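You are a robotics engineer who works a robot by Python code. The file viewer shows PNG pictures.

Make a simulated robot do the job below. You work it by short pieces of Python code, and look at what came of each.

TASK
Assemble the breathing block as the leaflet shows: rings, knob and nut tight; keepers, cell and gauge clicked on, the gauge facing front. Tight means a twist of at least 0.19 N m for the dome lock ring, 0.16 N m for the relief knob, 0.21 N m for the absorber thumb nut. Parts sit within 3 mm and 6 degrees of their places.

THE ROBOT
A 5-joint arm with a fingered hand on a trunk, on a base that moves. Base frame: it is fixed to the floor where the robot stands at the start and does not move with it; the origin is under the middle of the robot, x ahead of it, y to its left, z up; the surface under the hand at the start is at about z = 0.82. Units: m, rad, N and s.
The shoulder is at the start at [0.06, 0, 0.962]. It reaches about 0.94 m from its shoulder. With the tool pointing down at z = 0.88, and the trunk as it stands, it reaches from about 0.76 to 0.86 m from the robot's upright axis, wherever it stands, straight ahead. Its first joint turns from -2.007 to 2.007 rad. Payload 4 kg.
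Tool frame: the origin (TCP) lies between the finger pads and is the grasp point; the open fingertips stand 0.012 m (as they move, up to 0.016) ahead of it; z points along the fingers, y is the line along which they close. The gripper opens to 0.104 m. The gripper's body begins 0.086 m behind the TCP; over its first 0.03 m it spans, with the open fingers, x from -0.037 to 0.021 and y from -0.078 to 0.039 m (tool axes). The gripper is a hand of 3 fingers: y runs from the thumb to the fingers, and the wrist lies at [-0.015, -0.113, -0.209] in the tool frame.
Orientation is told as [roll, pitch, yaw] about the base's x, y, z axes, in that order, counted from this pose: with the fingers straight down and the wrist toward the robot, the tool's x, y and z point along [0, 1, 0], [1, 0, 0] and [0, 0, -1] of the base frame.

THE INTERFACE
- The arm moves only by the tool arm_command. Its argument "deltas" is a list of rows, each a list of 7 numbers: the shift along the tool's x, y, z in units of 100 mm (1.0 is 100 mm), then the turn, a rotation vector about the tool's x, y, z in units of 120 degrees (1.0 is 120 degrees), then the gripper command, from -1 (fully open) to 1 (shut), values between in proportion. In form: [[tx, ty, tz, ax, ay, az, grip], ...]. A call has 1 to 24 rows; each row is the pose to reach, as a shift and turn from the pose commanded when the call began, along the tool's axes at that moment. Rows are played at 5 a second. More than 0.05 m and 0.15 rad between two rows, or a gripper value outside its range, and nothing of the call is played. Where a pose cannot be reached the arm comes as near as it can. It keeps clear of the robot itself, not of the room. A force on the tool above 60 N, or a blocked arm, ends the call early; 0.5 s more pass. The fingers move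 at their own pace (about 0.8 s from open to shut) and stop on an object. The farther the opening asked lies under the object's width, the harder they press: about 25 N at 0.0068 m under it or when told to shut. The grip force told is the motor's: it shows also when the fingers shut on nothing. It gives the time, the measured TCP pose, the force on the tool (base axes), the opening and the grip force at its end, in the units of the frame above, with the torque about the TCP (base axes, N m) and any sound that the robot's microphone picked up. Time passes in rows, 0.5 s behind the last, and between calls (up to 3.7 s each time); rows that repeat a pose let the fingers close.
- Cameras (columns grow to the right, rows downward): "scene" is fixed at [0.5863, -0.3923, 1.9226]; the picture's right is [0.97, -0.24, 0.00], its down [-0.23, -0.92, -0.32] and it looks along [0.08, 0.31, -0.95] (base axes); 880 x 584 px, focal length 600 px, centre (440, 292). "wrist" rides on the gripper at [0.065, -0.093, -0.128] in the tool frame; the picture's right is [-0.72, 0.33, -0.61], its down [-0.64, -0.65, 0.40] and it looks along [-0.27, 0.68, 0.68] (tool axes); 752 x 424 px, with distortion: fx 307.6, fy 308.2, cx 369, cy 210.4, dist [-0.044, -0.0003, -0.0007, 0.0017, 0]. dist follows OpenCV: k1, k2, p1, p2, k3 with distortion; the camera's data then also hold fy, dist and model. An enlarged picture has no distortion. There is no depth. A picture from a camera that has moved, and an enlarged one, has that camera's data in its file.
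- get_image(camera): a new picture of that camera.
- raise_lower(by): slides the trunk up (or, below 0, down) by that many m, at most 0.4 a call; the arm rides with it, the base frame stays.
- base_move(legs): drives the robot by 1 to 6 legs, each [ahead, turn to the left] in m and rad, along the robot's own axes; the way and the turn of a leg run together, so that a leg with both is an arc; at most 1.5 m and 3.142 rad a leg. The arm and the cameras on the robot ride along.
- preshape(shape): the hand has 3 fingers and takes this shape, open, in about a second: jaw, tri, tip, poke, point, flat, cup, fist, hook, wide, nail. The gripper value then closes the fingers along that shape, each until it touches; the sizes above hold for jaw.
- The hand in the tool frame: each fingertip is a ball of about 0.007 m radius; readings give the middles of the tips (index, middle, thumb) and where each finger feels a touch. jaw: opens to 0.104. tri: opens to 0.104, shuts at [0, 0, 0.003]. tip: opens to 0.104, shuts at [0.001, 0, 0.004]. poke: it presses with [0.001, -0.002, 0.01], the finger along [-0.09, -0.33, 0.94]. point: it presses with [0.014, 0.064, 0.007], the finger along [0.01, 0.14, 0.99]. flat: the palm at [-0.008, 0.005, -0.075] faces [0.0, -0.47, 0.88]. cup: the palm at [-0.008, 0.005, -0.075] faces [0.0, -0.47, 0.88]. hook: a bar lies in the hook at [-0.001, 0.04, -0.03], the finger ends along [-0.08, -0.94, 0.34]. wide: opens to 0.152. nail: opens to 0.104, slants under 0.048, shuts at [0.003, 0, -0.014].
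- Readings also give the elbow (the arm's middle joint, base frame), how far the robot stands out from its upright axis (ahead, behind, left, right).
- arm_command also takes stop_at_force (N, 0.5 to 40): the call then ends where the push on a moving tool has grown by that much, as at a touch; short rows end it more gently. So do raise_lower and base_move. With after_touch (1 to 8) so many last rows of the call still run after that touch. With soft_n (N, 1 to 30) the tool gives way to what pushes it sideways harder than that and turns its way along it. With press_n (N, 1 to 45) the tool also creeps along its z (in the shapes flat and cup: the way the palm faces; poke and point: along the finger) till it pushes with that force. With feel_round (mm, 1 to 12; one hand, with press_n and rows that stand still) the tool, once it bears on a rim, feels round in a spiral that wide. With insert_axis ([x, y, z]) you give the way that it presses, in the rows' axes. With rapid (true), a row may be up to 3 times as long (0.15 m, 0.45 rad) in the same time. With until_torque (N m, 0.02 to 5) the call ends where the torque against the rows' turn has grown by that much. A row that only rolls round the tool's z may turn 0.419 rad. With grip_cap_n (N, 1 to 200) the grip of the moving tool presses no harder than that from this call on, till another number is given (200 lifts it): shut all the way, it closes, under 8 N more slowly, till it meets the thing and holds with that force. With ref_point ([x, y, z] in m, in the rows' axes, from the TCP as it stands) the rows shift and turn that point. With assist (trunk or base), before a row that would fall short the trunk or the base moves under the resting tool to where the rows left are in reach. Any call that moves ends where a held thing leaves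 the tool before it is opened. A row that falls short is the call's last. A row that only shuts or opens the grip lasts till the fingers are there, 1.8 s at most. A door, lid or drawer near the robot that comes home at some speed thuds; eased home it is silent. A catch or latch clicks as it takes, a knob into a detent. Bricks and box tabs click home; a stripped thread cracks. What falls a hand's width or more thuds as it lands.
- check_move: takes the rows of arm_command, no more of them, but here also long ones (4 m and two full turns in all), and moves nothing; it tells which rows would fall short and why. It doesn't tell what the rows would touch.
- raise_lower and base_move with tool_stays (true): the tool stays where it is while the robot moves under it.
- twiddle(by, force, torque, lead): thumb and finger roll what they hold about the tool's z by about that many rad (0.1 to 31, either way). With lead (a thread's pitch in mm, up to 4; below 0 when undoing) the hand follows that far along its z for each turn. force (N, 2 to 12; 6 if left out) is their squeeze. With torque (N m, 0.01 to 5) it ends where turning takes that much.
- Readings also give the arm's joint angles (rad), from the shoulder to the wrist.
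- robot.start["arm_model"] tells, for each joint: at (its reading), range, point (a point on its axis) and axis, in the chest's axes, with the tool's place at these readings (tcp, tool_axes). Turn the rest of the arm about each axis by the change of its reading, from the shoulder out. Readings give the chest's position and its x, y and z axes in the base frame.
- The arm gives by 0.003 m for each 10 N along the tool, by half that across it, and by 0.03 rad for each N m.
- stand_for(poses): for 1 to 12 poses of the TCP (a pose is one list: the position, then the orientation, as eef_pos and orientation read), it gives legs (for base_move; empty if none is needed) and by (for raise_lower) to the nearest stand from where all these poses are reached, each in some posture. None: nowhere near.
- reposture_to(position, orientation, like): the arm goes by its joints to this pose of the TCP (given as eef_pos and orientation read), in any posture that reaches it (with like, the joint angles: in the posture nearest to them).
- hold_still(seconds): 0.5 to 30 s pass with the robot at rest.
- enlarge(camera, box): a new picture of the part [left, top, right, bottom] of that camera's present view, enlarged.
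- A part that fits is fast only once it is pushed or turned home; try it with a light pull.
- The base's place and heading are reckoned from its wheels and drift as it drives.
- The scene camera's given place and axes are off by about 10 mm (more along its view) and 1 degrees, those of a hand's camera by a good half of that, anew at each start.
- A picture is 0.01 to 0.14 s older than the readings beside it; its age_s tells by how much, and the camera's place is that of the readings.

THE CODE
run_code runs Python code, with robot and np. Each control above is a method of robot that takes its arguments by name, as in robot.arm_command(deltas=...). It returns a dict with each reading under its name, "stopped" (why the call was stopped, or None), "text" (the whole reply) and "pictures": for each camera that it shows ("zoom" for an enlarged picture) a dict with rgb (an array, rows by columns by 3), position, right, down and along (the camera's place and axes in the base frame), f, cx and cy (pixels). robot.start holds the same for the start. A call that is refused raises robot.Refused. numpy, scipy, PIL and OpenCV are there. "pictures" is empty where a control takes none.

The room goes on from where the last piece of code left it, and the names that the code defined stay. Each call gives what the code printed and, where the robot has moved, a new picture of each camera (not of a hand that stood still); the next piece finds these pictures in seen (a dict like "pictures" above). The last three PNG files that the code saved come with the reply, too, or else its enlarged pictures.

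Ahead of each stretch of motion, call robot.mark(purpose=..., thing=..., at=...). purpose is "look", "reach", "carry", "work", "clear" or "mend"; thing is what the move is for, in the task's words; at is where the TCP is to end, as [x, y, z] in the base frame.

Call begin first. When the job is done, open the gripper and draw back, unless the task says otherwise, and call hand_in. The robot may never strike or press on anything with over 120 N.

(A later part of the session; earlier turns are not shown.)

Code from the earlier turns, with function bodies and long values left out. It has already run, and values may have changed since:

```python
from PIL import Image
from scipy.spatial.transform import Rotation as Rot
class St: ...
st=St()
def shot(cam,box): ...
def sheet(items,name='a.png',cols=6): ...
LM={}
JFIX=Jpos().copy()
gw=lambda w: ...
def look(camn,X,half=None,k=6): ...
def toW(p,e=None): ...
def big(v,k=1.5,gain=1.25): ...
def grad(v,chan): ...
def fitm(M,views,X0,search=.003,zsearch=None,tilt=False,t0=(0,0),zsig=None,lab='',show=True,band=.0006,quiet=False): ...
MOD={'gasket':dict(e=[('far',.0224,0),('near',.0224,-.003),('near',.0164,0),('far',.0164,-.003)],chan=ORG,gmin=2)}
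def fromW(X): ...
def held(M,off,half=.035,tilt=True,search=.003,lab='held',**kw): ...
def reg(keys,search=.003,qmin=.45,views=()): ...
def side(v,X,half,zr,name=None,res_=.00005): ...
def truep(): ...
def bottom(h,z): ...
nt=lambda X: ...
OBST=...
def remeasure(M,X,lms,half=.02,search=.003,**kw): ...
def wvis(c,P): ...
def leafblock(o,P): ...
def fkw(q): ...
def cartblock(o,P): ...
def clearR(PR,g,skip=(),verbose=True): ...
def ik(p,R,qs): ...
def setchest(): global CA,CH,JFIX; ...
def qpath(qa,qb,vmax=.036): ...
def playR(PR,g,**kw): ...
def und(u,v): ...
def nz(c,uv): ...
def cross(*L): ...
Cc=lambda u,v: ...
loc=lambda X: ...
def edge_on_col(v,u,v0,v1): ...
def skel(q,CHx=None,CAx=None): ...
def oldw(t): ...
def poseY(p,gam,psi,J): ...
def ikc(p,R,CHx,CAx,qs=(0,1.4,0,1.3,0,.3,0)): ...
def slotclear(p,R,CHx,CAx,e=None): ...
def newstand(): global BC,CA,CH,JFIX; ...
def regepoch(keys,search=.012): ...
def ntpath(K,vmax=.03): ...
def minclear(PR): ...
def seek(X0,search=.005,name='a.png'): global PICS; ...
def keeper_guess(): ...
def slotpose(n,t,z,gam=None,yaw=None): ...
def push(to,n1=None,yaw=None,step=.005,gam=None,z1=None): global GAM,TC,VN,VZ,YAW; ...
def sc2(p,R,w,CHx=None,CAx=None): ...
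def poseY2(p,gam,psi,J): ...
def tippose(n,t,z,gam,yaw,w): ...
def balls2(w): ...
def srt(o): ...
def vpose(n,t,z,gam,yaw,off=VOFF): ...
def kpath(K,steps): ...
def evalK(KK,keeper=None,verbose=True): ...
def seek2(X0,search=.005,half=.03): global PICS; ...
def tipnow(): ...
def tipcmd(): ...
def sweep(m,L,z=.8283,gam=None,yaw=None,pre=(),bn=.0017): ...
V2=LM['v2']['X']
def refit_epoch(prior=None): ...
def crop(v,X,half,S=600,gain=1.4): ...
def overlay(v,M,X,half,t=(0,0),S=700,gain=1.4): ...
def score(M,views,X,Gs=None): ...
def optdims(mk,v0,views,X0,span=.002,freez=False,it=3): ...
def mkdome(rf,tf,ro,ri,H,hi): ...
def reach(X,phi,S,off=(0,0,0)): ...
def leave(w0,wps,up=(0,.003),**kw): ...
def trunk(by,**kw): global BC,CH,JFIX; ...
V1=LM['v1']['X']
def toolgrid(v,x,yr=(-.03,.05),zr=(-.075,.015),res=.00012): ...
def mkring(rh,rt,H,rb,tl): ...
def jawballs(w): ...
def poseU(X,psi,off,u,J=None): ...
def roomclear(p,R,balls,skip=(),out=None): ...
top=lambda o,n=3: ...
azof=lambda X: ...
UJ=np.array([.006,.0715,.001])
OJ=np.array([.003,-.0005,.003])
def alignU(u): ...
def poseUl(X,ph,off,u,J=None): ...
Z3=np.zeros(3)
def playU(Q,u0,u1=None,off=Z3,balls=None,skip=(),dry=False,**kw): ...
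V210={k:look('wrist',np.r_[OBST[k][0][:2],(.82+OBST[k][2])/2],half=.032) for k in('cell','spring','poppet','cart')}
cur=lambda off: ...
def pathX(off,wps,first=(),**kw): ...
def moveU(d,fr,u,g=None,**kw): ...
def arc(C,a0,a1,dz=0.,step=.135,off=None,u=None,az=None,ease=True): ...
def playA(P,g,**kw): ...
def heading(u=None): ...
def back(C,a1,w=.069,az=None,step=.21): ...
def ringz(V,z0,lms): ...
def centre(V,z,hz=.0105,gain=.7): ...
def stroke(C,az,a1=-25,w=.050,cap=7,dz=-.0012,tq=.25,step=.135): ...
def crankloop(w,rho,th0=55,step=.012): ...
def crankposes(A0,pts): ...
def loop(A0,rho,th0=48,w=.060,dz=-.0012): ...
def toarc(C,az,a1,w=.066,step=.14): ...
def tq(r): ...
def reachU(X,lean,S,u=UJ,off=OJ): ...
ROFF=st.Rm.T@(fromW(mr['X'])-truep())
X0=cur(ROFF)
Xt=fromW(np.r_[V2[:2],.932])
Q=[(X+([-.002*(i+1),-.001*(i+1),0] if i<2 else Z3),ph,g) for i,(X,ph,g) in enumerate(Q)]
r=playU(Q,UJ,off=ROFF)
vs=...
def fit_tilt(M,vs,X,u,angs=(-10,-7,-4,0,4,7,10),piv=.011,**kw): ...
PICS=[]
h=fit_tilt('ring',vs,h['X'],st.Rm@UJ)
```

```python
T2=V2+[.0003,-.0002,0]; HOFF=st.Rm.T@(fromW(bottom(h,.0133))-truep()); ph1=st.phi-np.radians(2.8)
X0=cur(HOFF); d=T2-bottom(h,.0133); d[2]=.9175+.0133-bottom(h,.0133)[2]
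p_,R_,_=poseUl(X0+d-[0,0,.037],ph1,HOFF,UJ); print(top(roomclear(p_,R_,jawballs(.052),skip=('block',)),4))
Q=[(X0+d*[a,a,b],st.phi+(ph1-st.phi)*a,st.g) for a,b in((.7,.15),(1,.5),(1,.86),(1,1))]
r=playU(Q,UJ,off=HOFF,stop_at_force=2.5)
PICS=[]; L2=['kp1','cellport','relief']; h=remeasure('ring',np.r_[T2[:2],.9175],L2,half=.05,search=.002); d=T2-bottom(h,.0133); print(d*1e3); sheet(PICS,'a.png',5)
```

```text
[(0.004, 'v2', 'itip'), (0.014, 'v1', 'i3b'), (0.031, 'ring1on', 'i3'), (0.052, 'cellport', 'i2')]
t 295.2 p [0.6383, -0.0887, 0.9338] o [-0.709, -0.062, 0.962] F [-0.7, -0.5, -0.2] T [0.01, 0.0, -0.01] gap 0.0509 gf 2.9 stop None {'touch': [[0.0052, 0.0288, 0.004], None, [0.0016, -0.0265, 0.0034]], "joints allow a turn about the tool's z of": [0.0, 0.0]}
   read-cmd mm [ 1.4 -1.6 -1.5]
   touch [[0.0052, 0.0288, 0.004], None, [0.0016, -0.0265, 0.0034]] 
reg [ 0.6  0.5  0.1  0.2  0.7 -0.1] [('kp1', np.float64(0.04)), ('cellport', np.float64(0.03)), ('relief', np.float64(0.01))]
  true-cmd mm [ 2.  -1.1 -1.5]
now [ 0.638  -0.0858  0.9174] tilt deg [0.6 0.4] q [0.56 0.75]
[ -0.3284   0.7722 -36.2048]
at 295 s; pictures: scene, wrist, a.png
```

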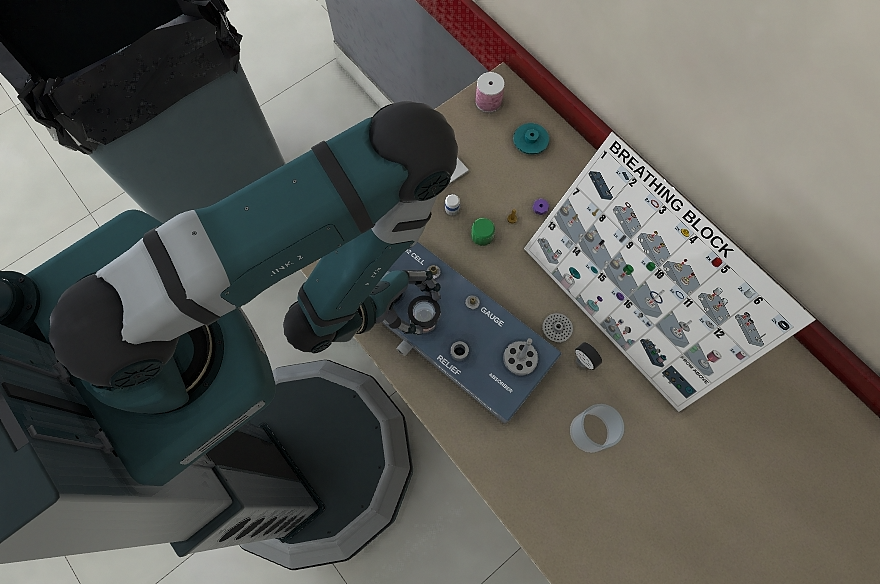

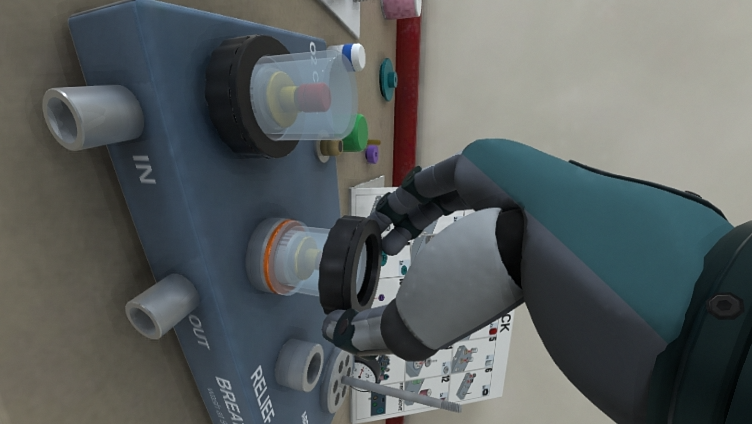

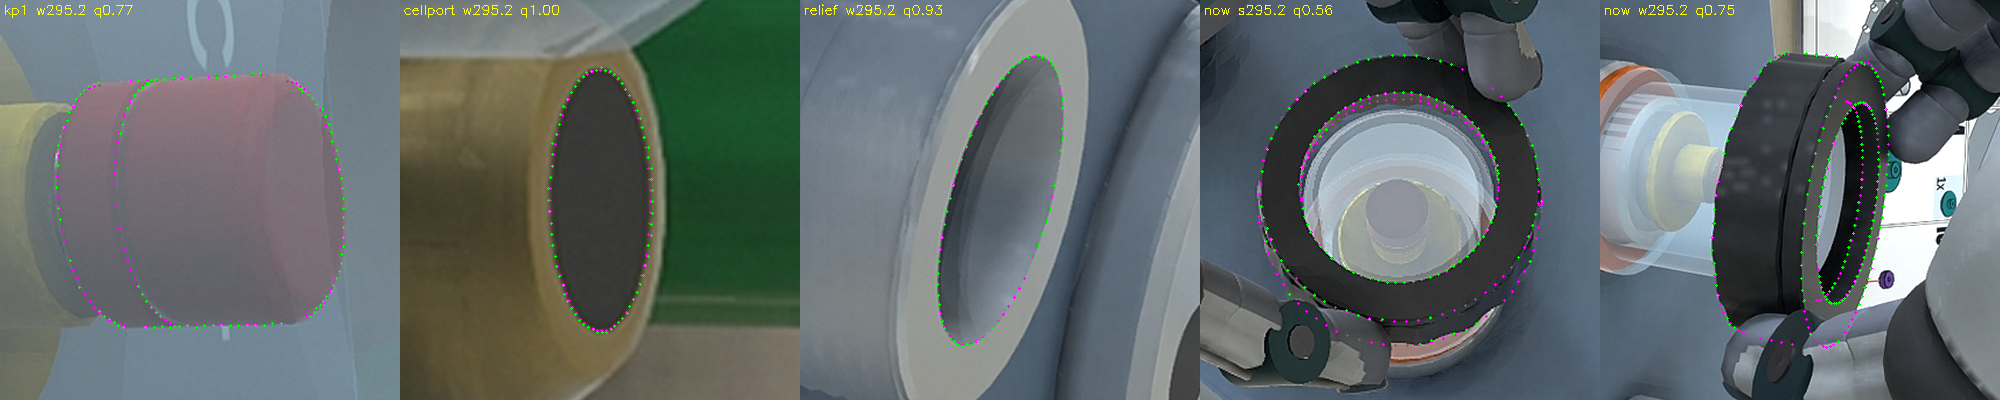

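```python
X0=cur(OJ); p0=st.p.copy(); zs=[.002,.0055,.010,.015,.020,.025,.030,.0335,.036,.0378]
r=playU([(X0+[d[0]-.0003*min(1,z/.03),d[1],-z],st.phi,st.g) for z in zs],UJ,off=OJ,stop_at_force=2.5)
PICS=[]; h=remeasure('ring',h['X']+(st.p-p0),['kp1','kp2','cellport','relief'],half=.05,search=.002); print((h['X']-V2)*1e3); z,v=ringz(V2,.881,[]) if False else (h['X'][2],None); sheet(PICS,'a.png',3)
```

```text
t 297.9 p [0.6362, -0.0882, 0.8977] o [-0.711, -0.065, 0.965] F [-0.1, 0.7, -0.2] T [0.02, -0.04, -0.03] gap 0.0508 gf 2.9 stop stopped in row 10: the force on the tool changed by as much as was asked; the commanded pose now lies on the row's line, as far along as the tool got {'touch': [[0.006, 0.0285, 0.0033], [-0.0059, 0.0282, 0.006], [0.0008, -0.0254, 0.0036]], "joints allow a turn about the tool's z of": [0.0, 0.0], 'stopped in row 10': "the force on the tool changed by as much as was asked; the commanded pose now lies on the row's line, as far along as the tool got"}
   touch [[0.006, 0.0285, 0.0033], [-0.0059, 0.0282, 0.006], [0.0008, -0.0254, 0.0036]] 
reg [ 0.8  0.9  0.  -1.2  1.2  0.1] [('kp1', np.float64(0.04)), ('kp2', np.float64(0.07)), ('cellport', np.float64(0.11)), ('relief', np.float64(0.02))]
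  true-cmd mm [0.8 0.9 0. ]
now [ 0.6375 -0.0851  0.8809] tilt deg [-0.1  0.3] q [0.47 0.49]
[ -0.043   -0.1954 -13.6665]
at 298 s; pictures: scene, wrist, a.png
```

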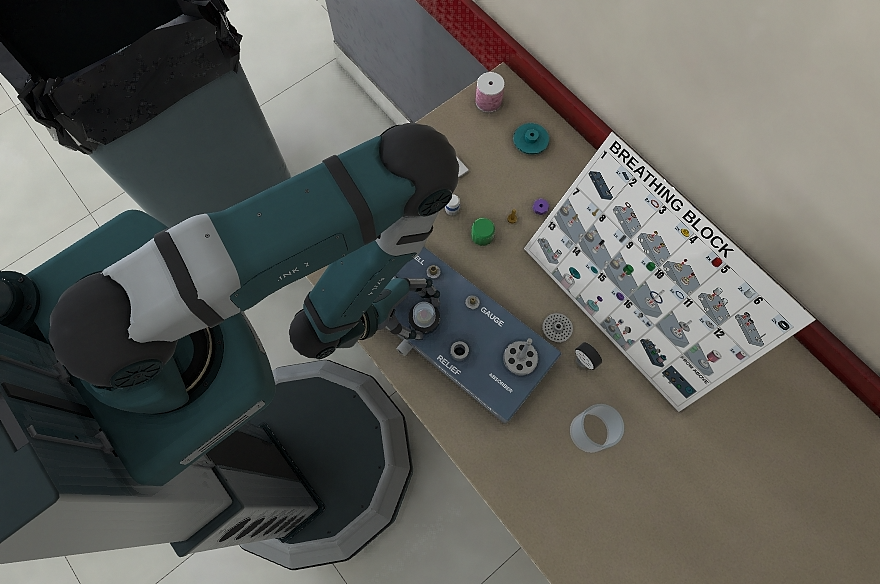

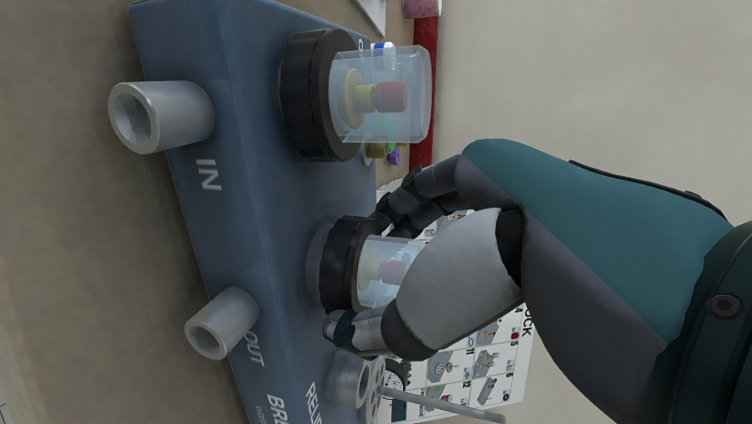

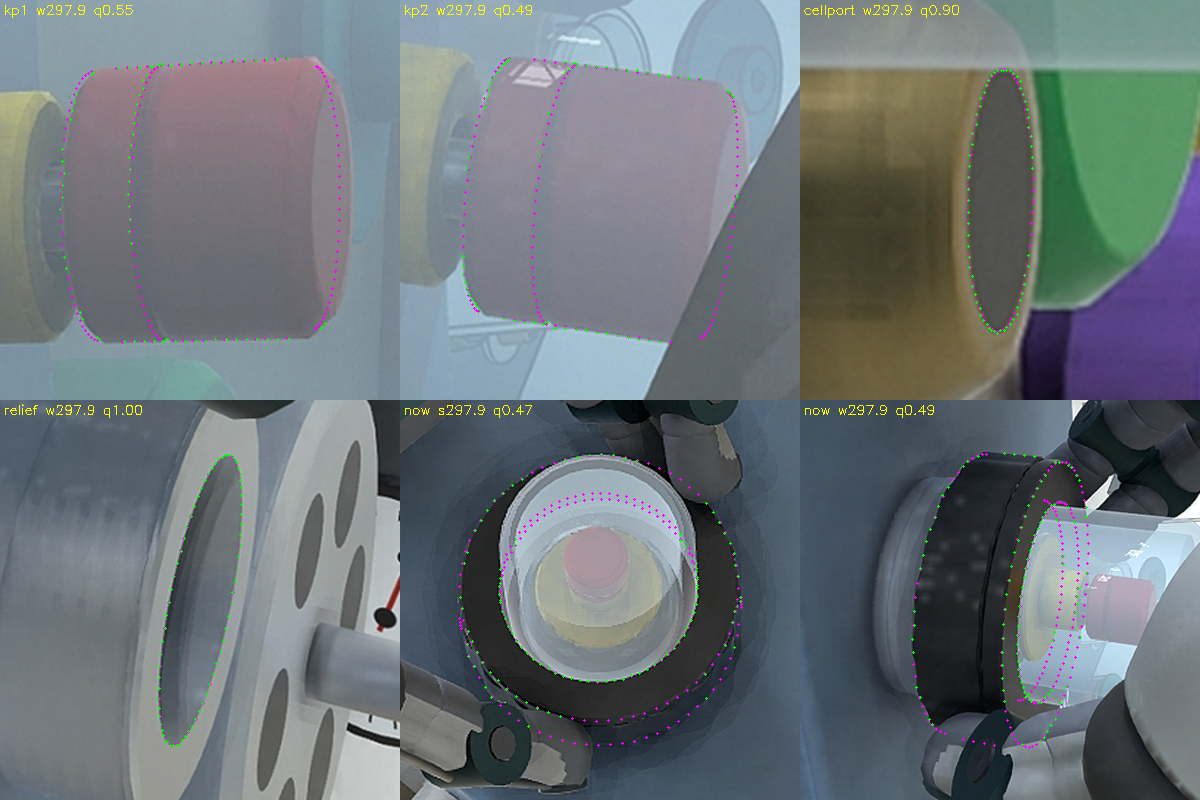

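```python
C=cur(OJ); az2=np.arctan2(*(C-JFIX)[1::-1]); a0=heading()-np.degrees(az2); print(a0,'OJ true - V2',(toW(truep()+st.Rm@OJ)[0]-V2)*1e3)
PICS=[]; z0,v=ringz(V2,.881,['kp1','kp2','cellport','relief'])
P=arc(C+[0,0,-.001],a0,-28,dz=-.0008)
robot.mark(purpose='work',thing='dome lock ring',at=[float(x) for x in P[-1][0]])
r=playA(P,st.g); print(r['fingertips'])
r=back(C+[0,0,-.0006],43,az=az2,w=.067); z,v=ringz(V2,.8805,['kp1','kp2','cellport','relief']); ZL2=[z0,z]; sheet([p for p in PICS if p[0].startswith('ring')],'a.png',4)
```

```text
45.62096220400818 OJ true - V2 [-0.6133 -3.243  -1.0567]
reg [ 0.8  0.9  0.  -1.3  1.   0.2] [('kp1', np.float64(0.01)), ('kp2', np.float64(0.1)), ('cellport', np.float64(0.1)), ('relief', np.float64(0.02))]
  true-cmd mm [0.8 0.9 0. ]
ring bottom z 0.881 OJ true - V [-0.6 -3.3 12.4]
t 301.2 p [0.6357, -0.0899, 0.8927] o [0.375, 0.018, -0.348] F [-1.6, -0.5, 0.6] T [0.01, -0.01, 0.06] gap 0.0512 gf 4.1 stop None {'touch': [[0.0047, 0.0281, 0.0039], [-0.0076, 0.026, 0.0051], [-0.0007, -0.0286, 0.0031]], "joints allow a turn about the tool's z of": [0.0, 0.0]}
[[0.006, 0.0336, 0.0044], [-0.0113, 0.033, 0.0042], [0.0003, -0.0339, 0.0032]]
t 304.3 p [0.6362, -0.0872, 0.896] o [-0.646, -0.059, 0.917] F [-0.2, 0.6, 0.5] T [0.01, 0.0, 0.0] gap 0.0674 gf 0.0 stop None {"joints allow a turn about the tool's z of": [0.0, 0.0]}
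reg [ 0.8 -0.1  1.   0.6  0.2 -0.2] [('kp1', np.float64(0.03)), ('cellport', np.float64(0.01))]
  true-cmd mm [ 0.6  1.1 -0. ]
ring bottom z 0.8804 OJ true - V [-0.8 -3.1 12.3]
at 304 s; pictures: scene, wrist, a.png
```

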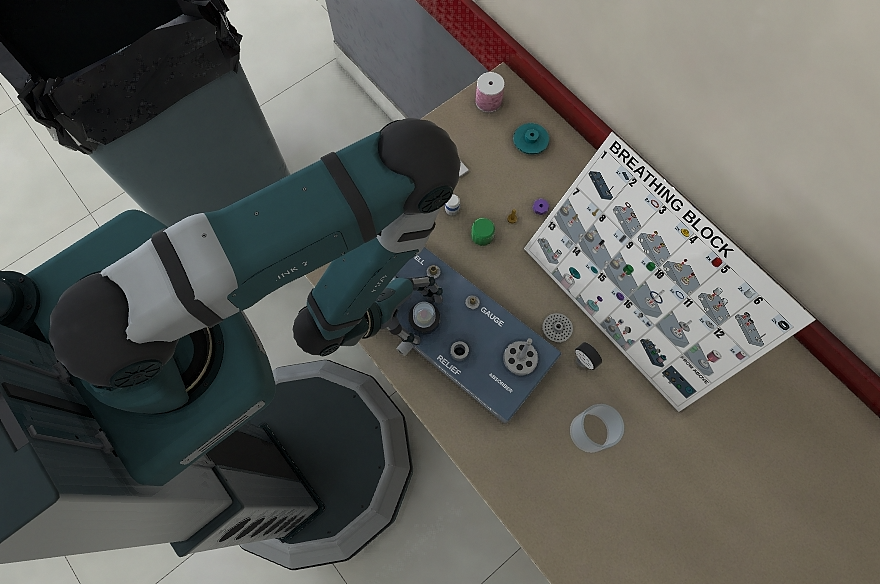

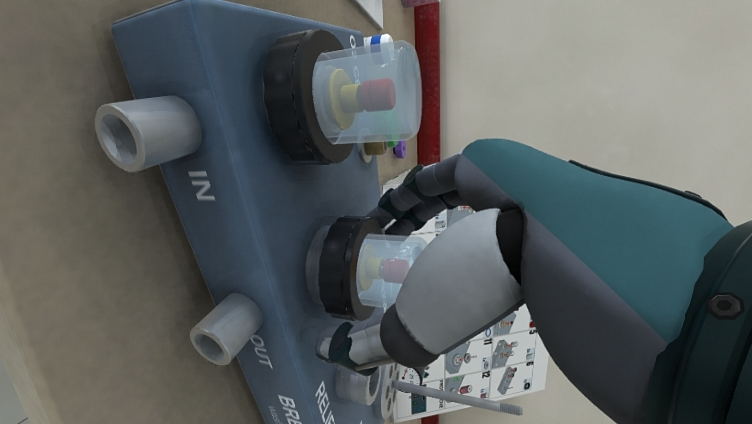

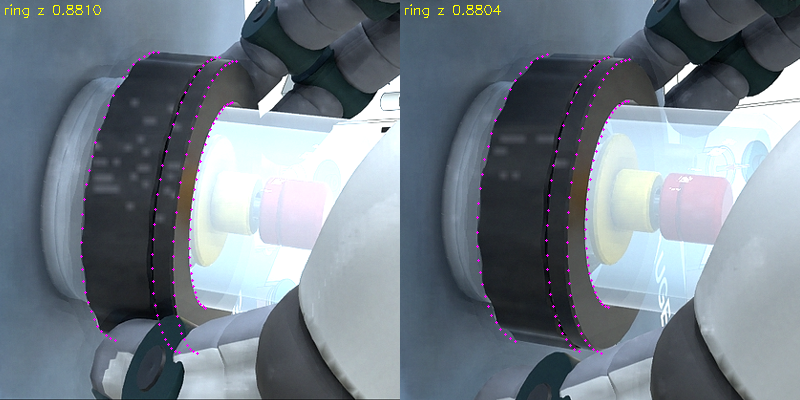

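```python
C=centre(V2,z,hz=.0098); r=stroke(C,az2,a1=-3.5,dz=-.0007)
PICS=[]; reg(['kp1','kp2','cellport','cellfl','relief'],search=.003); e=fromW(V2)-(truep()+st.Rm@OJ); A0=cur(OJ)+[e[0]*.7,e[1]*.7,0]; print('axis - OJ mm',e[:2]*1e3,'tip z',(truep()+st.Rm@OJ)[2])
def loops(A0,n,rho=.0303,th0=48,w=.060,dz=-.0011,first=False):
    A_,B_,T_=crankloop(w,rho,th0=th0); L=B_+[(B_[-1]+T_[0])/2]+T_+[(T_[-1]+A_[0])/2]+A_
    pts=([np.zeros(2)]+T_[len(T_)//2:]+[(T_[-1]+A_[0])/2]+A_ if first else [])+L*n
    P=[crankposes(A0+[0,0,dz*(i+1)/len(L)],[c])[0] for i,c in enumerate(pts)]; r=playA(P,gw(w)); print('   rows',len(pts),'F tool',st.Rm.T@r['force']); return r,A0+[0,0,dz*len(pts)/len(L)]
r,A0=loops(A0,2,first=True)
z,v=ringz(V2,.877,['kp1','kp2','cellport']); ZL2.append(z); sheet(PICS[-4:],'a.png',4)
```

```text
t 307.0 p [0.6371, -0.0885, 0.8926] o [0.063, -0.008, 0.08] F [-1.6, 0.4, 0.2] T [-0.01, -0.02, 0.07] gap 0.0504 gf 4.4 stop None {'touch': [[0.0059, 0.0265, 0.0045], [-0.0082, 0.0253, 0.0033], [0.0, -0.0281, 0.0025]], "joints allow a turn about the tool's z of": [0.0, 0.0]}
   reached -3.5 of -3.5
reg [ 0.5 -0.2 -0.5 -0.4  1.6 -0.1] [('kp1', np.float64(0.09)), ('kp2', np.float64(0.03)), ('cellport', np.float64(0.08)), ('cellfl', np.float64(0.02))]
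  true-cmd mm [ 0.5  0.5 -1.1]
axis - OJ mm [0.3584 1.4492] tip z 0.8892489613794933
t 312.3 p [0.6285, -0.0797, 0.8922] o [0.0, -0.006, 0.205] F [3.7, 2.7, 0.4] T [0.0, 0.02, 0.1] gap 0.0623 gf 0.0 stop None {'touch': [[0.0045, 0.0325, 0.0039], [-0.0096, 0.0346, 0.0036], None], "joints allow a turn about the tool's z of": [0.0, 0.0]}
t 316.0 p [0.6284, -0.0785, 0.8898] o [0.0, -0.003, 0.208] F [5.4, 2.0, 0.7] T [0.02, -0.03, 0.05] gap 0.0609 gf 0.0 stop None {'touch': [[0.0032, 0.0335, 0.0039], [-0.0109, 0.0352, 0.0046], None], "joints allow a turn about the tool's z of": [0.0, 0.0]}
   rows 39 F tool [ 0.8418  5.6987 -0.6829]
reg [0.  0.8 0.6 0.5 0.  0.3] [('kp1', np.float64(0.02)), ('kp2', np.float64(0.04)), ('cellport', np.float64(0.05))]
  true-cmd mm [ 1.4  4.5 -0.4]
ring bottom z 0.8774 OJ true - V [-9.8  9.3 10. ]
at 316 s; pictures: scene, wrist, a.png
```

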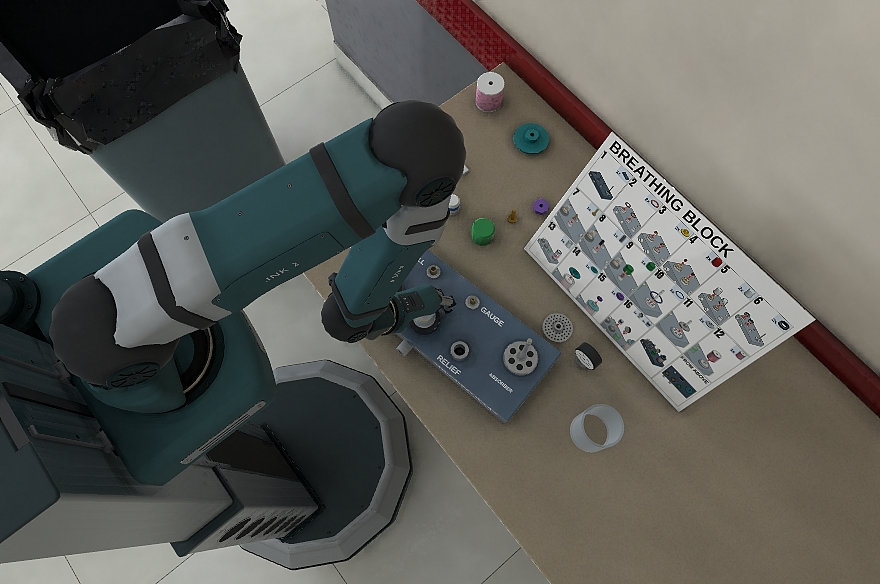

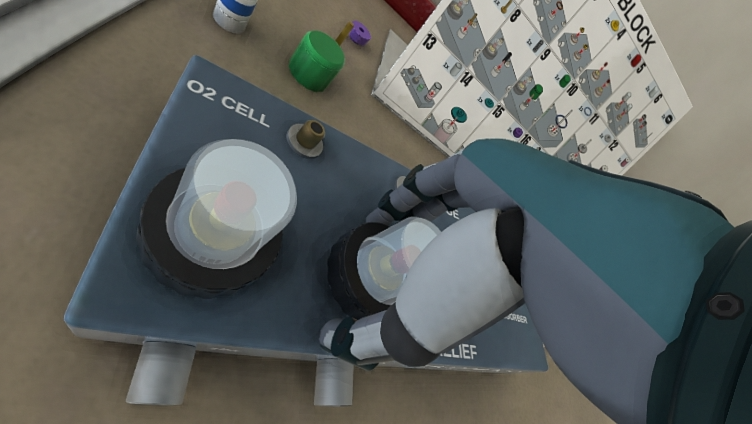

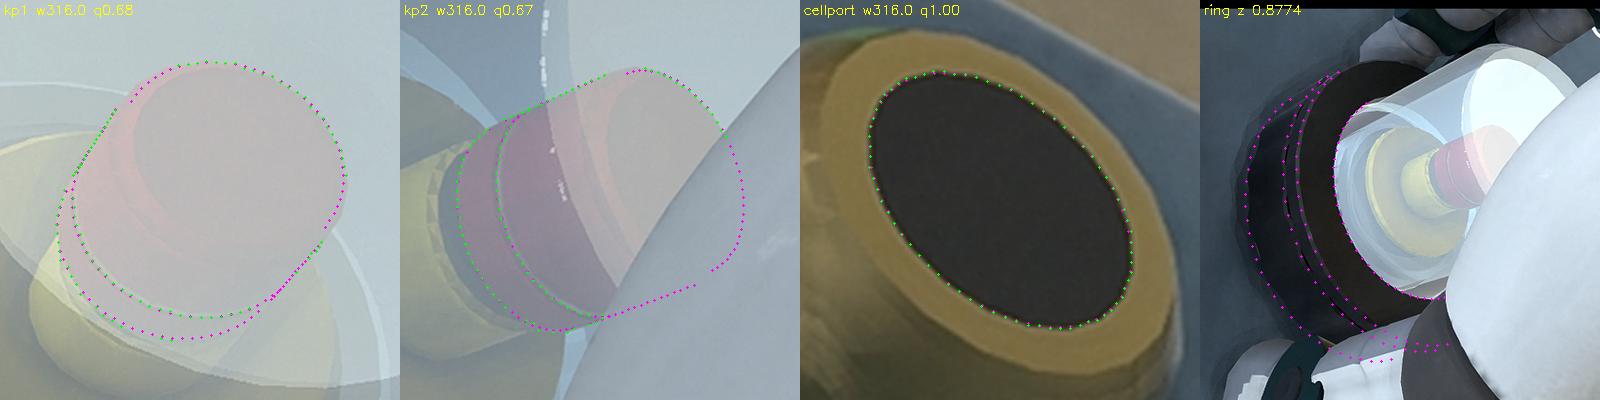

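```python
r,A0=loops(A0,3,dz=-.0009)
PICS=[]; z,v=ringz(V2,.8748,['kp1','kp2','cellport']); ZL2.append(z)
v1_=look('wrist',np.r_[V1[:2],.885],half=.04); G=grad(v1_,None); zz=np.arange(.871,.878,.00005); z1=zz[int(np.argmax([score(MOD['ringon'],[v1_],np.r_[V1[:2],x],[G]) for x in zz]))]; print('ring 1 bottom',z1); sheet(PICS[-4:],'a.png',4)
```

```text
t 321.5 p [0.6442, -0.0693, 0.8875] o [-0.002, 0.006, 0.23] F [-4.3, -1.1, 0.2] T [-0.03, 0.0, -0.04] gap 0.0603 gf 0.1 stop None {'touch': [None, None, [-0.0002, -0.0348, 0.0035]], "joints allow a turn about the tool's z of": [0.0, 0.0]}
t 326.2 p [0.629, -0.0769, 0.8888] o [0.0, -0.003, 0.209] F [3.3, 4.6, 0.3] T [0.02, -0.03, 0.15] gap 0.061 gf 0.2 stop None {'touch': [[0.0032, 0.0336, 0.0042], [-0.011, 0.0352, 0.0043], None], "joints allow a turn about the tool's z of": [0.0, 0.0]}
   rows 45 F tool [ 3.8152  4.1835 -0.2875]
reg [ 1.2  0.7  0.   0.5  0.9 -0.3] [('kp1', np.float64(0.1)), ('kp2', np.float64(0.06)), ('cellport', np.float64(0.06))]
  true-cmd mm [3.2 6.  0.7]
ring bottom z 0.8747 OJ true - V [-8.  10.8 11.1]
ring 1 bottom 0.8742999999999996
at 326 s; pictures: scene, wrist, a.png
```

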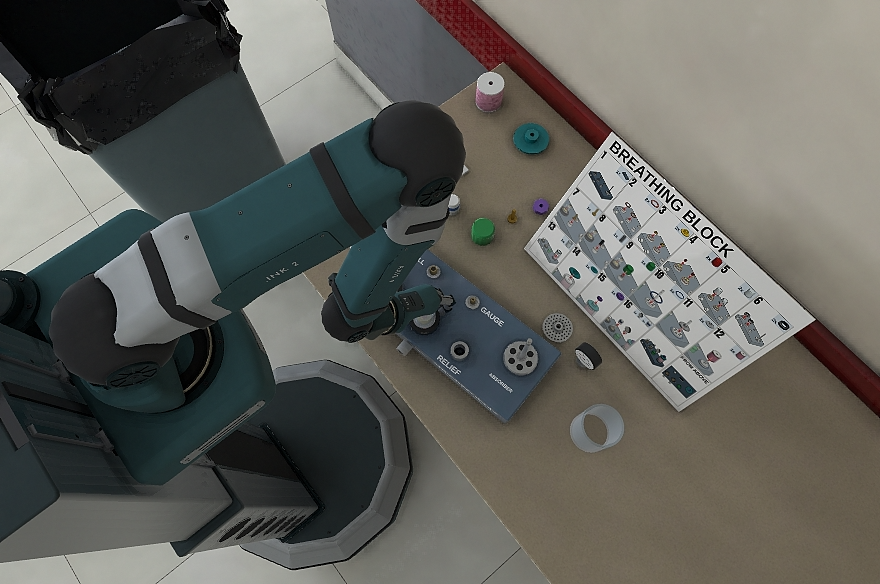

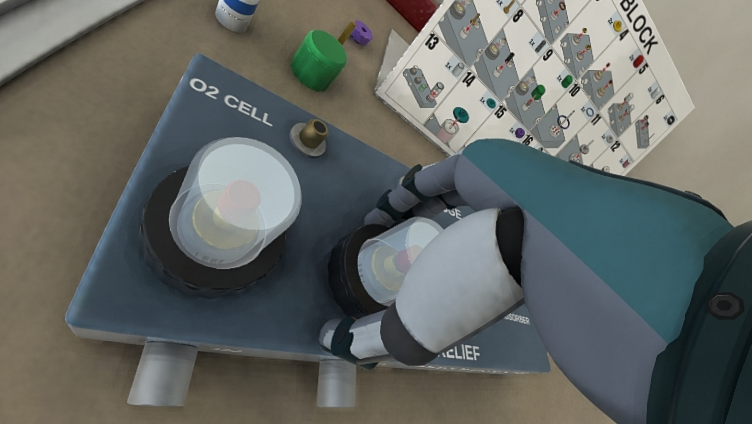

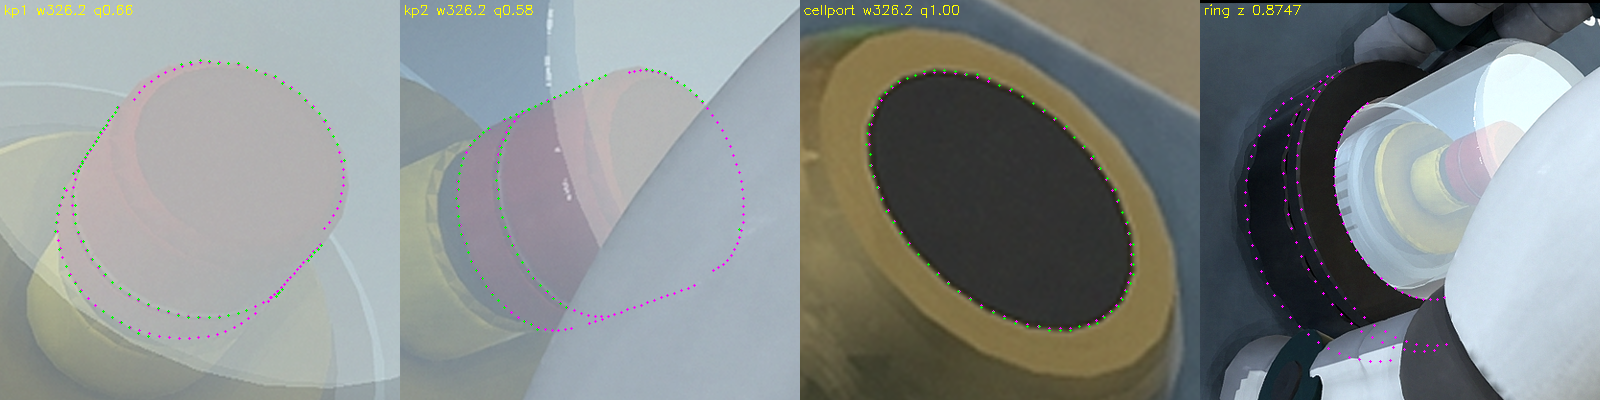

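```python
C=A0.copy(); C[2]+=.8747+.0105-(truep()+st.Rm@OJ)[2]
r=toarc(C,az2,26)
reg(['kp1','cellport','cellfl'],search=.003); C=centre(V2,.8747,hz=.0105)
r=stroke(C,az2,a1=-4,w=.046,cap=14,dz=0,tq=.28,step=.07); print(tq(r),r['fingertips'],r.get('heard'))
```

```text
t 327.8 p [0.6402, -0.0857, 0.8883] o [-0.31, -0.035, 0.603] F [0.7, 0.2, -0.9] T [-0.02, 0.01, -0.02] gap 0.0663 gf 0.0 stop None {"joints allow a turn about the tool's z of": [0.0, 0.0]}
reg [-0.2  0.2 -0.4 -0.5  1.2  0.1] [('kp1', np.float64(0.05)), ('cellport', np.float64(0.08))]
  true-cmd mm [ 2.   0.9 -0.1]
t 330.6 p [0.6377, -0.0839, 0.8863] o [-0.092, -0.024, 0.322] F [2.6, -6.6, 1.2] T [-0.07, -0.1, 0.28] gap 0.0497 gf 10.7 stop stopped in row 8: the torque grew by the amount asked; the commanded pose is now the measured one {'touch': [[0.0033, 0.0273, 0.0037], [-0.0107, 0.0256, 0.0034], [-0.002, -0.0299, 0.003]], "joints allow a turn about the tool's z of": [0.0, 0.0], 'stopped in row 8': 'the torque grew by the amount asked; the commanded pose is now the measured one'}
   reached 10.5 of -4
(array([-0.07, -0.1 ,  0.28]), np.float64(0.278038113320198)) [[0.0058, 0.0308, 0.0037], [-0.0116, 0.0298, 0.0028], [-0.0023, -0.0343, 0.0031]] None
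at 331 s; pictures: scene, wrist, 1404_zoom.png, 1406_zoom.png, 1408_zoom.png
```

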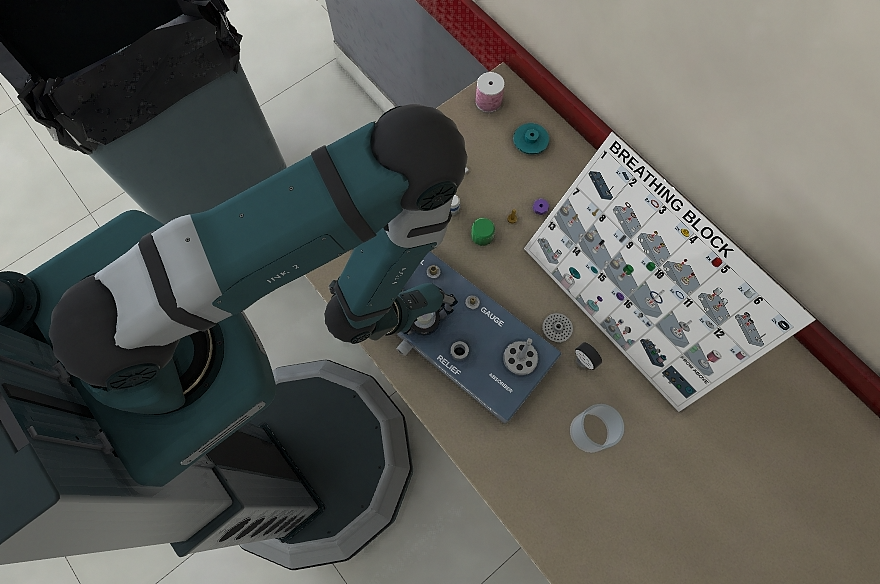

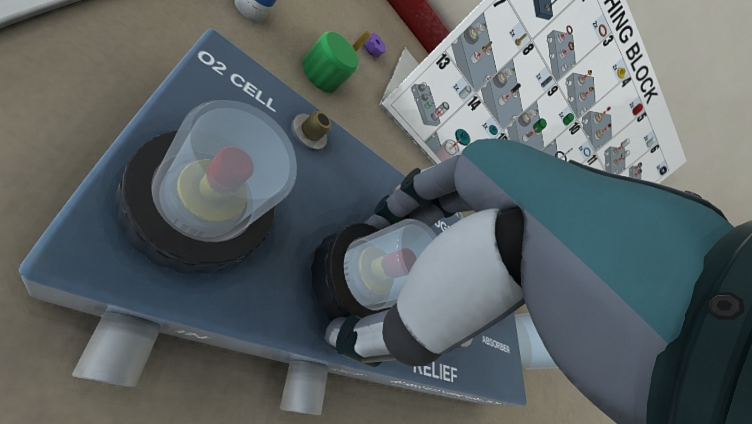

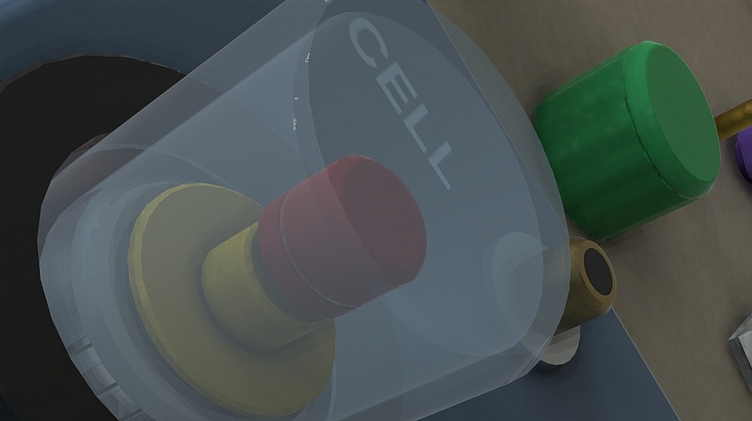

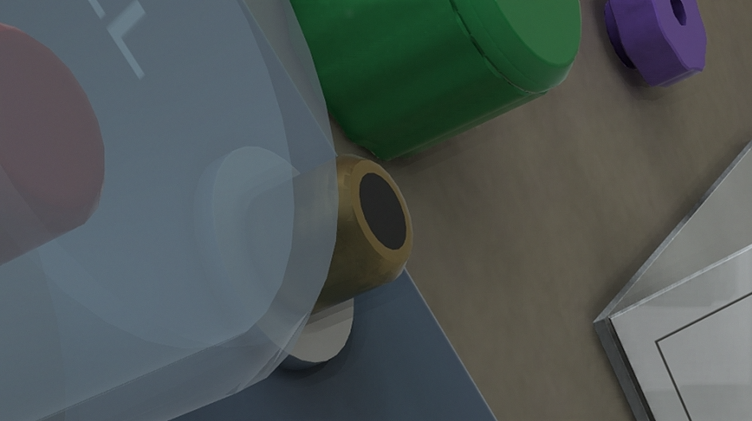

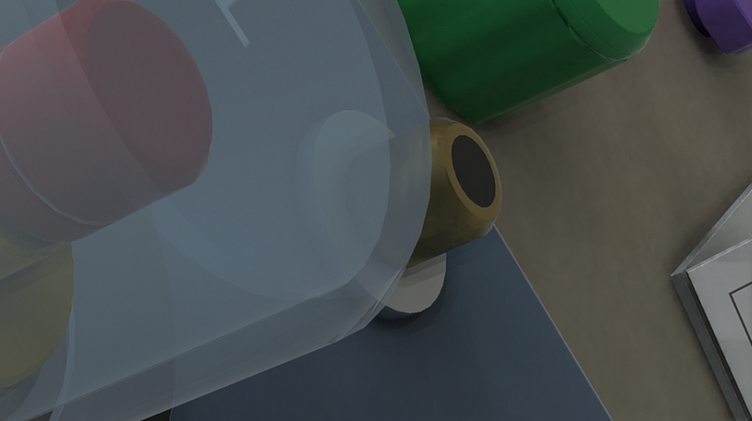

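```python
F=np.array(r['force']); C=cur(OJ)+F*[1,1,0]*.00022; a0=heading()-np.degrees(az2)
r=playA(arc(C,a0,a0-10,az=az2,step=.06),st.g); print(tq(r),r.get('heard'))
```

```text
t 332.0 p [0.6377, -0.0843, 0.8867] o [0.024, -0.016, 0.152] F [2.1, 2.2, 1.2] T [-0.02, -0.1, 0.33] gap 0.0486 gf 10.8 stop None {'touch': [[0.0036, 0.0267, 0.0039], [-0.0111, 0.0243, 0.0034], [0.0014, -0.0284, 0.003]], "joints allow a turn about the tool's z of": [0.0, 0.0]}
(array([-0.02, -0.1 ,  0.33]), np.float64(0.338239307475774)) None
at 332 s; pictures: scene, wrist
```

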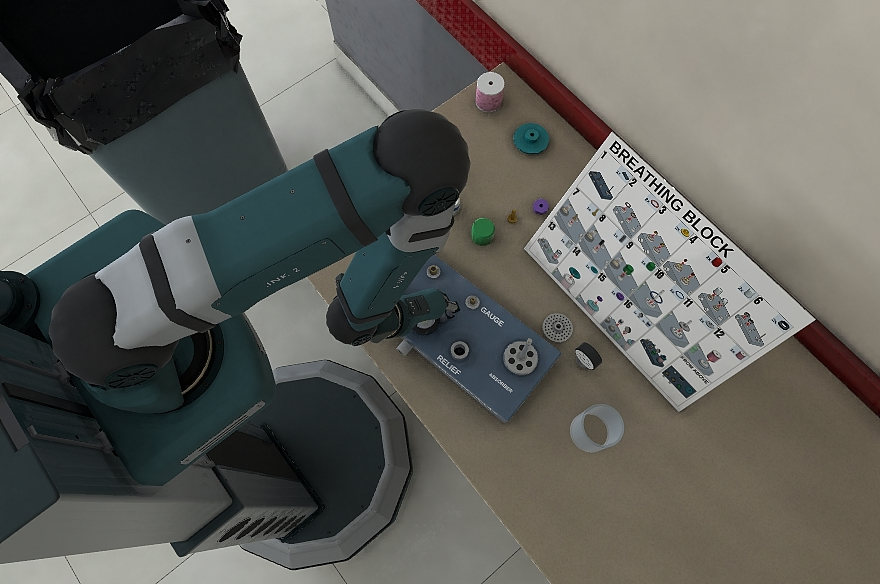

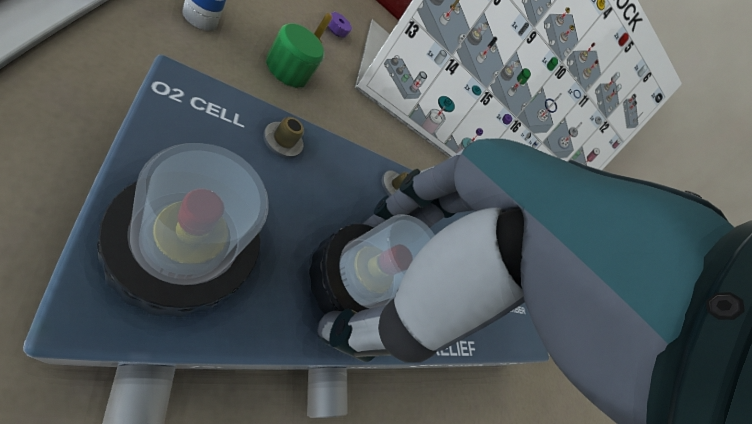

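```python
PO=LM['m_poppet top']['X']*[1,1,0]+[0,0,.82]; SP=LM['m_spring top']['X']*[1,1,0]+[0,0,.8255]; KN=LM['m_knob top']['X']*[1,1,0]+[0,0,.82]; RL=LM['relief']['X']
vp=look('wrist',PO+[0,0,.02],half=.03); vk=look('wrist',KN+[0,0,.02],half=.035)
ims=[side(V210['poppet'],PO,.02,(.812,.866),res_=.00007) if V210['poppet'] else None,side(V210['spring'],SP,.02,(.812,.866),res_=.00007),side(vk,KN,.028,(.812,.866),res_=.00007)]
Image.fromarray(np.hstack([i for i in ims if i is not None])).save('a.png')
z1=shot('scene',[545,170,690,266]); z2=shot('scene',[600,230,745,326])
Image.fromarray(np.hstack([big(z1,1.1,1.1),big(z2,1.1,1.1)])).save('b.png')
Image.fromarray(np.hstack([crop(look('scene',RL),RL,.025),crop(look('scene',PO),PO+[0,0,.015],.025),crop(look('scene',KN),KN+[0,0,.015],.035)])).save('c.png')
```

```text
at 332 s; pictures: a.png, b.png, c.png
```

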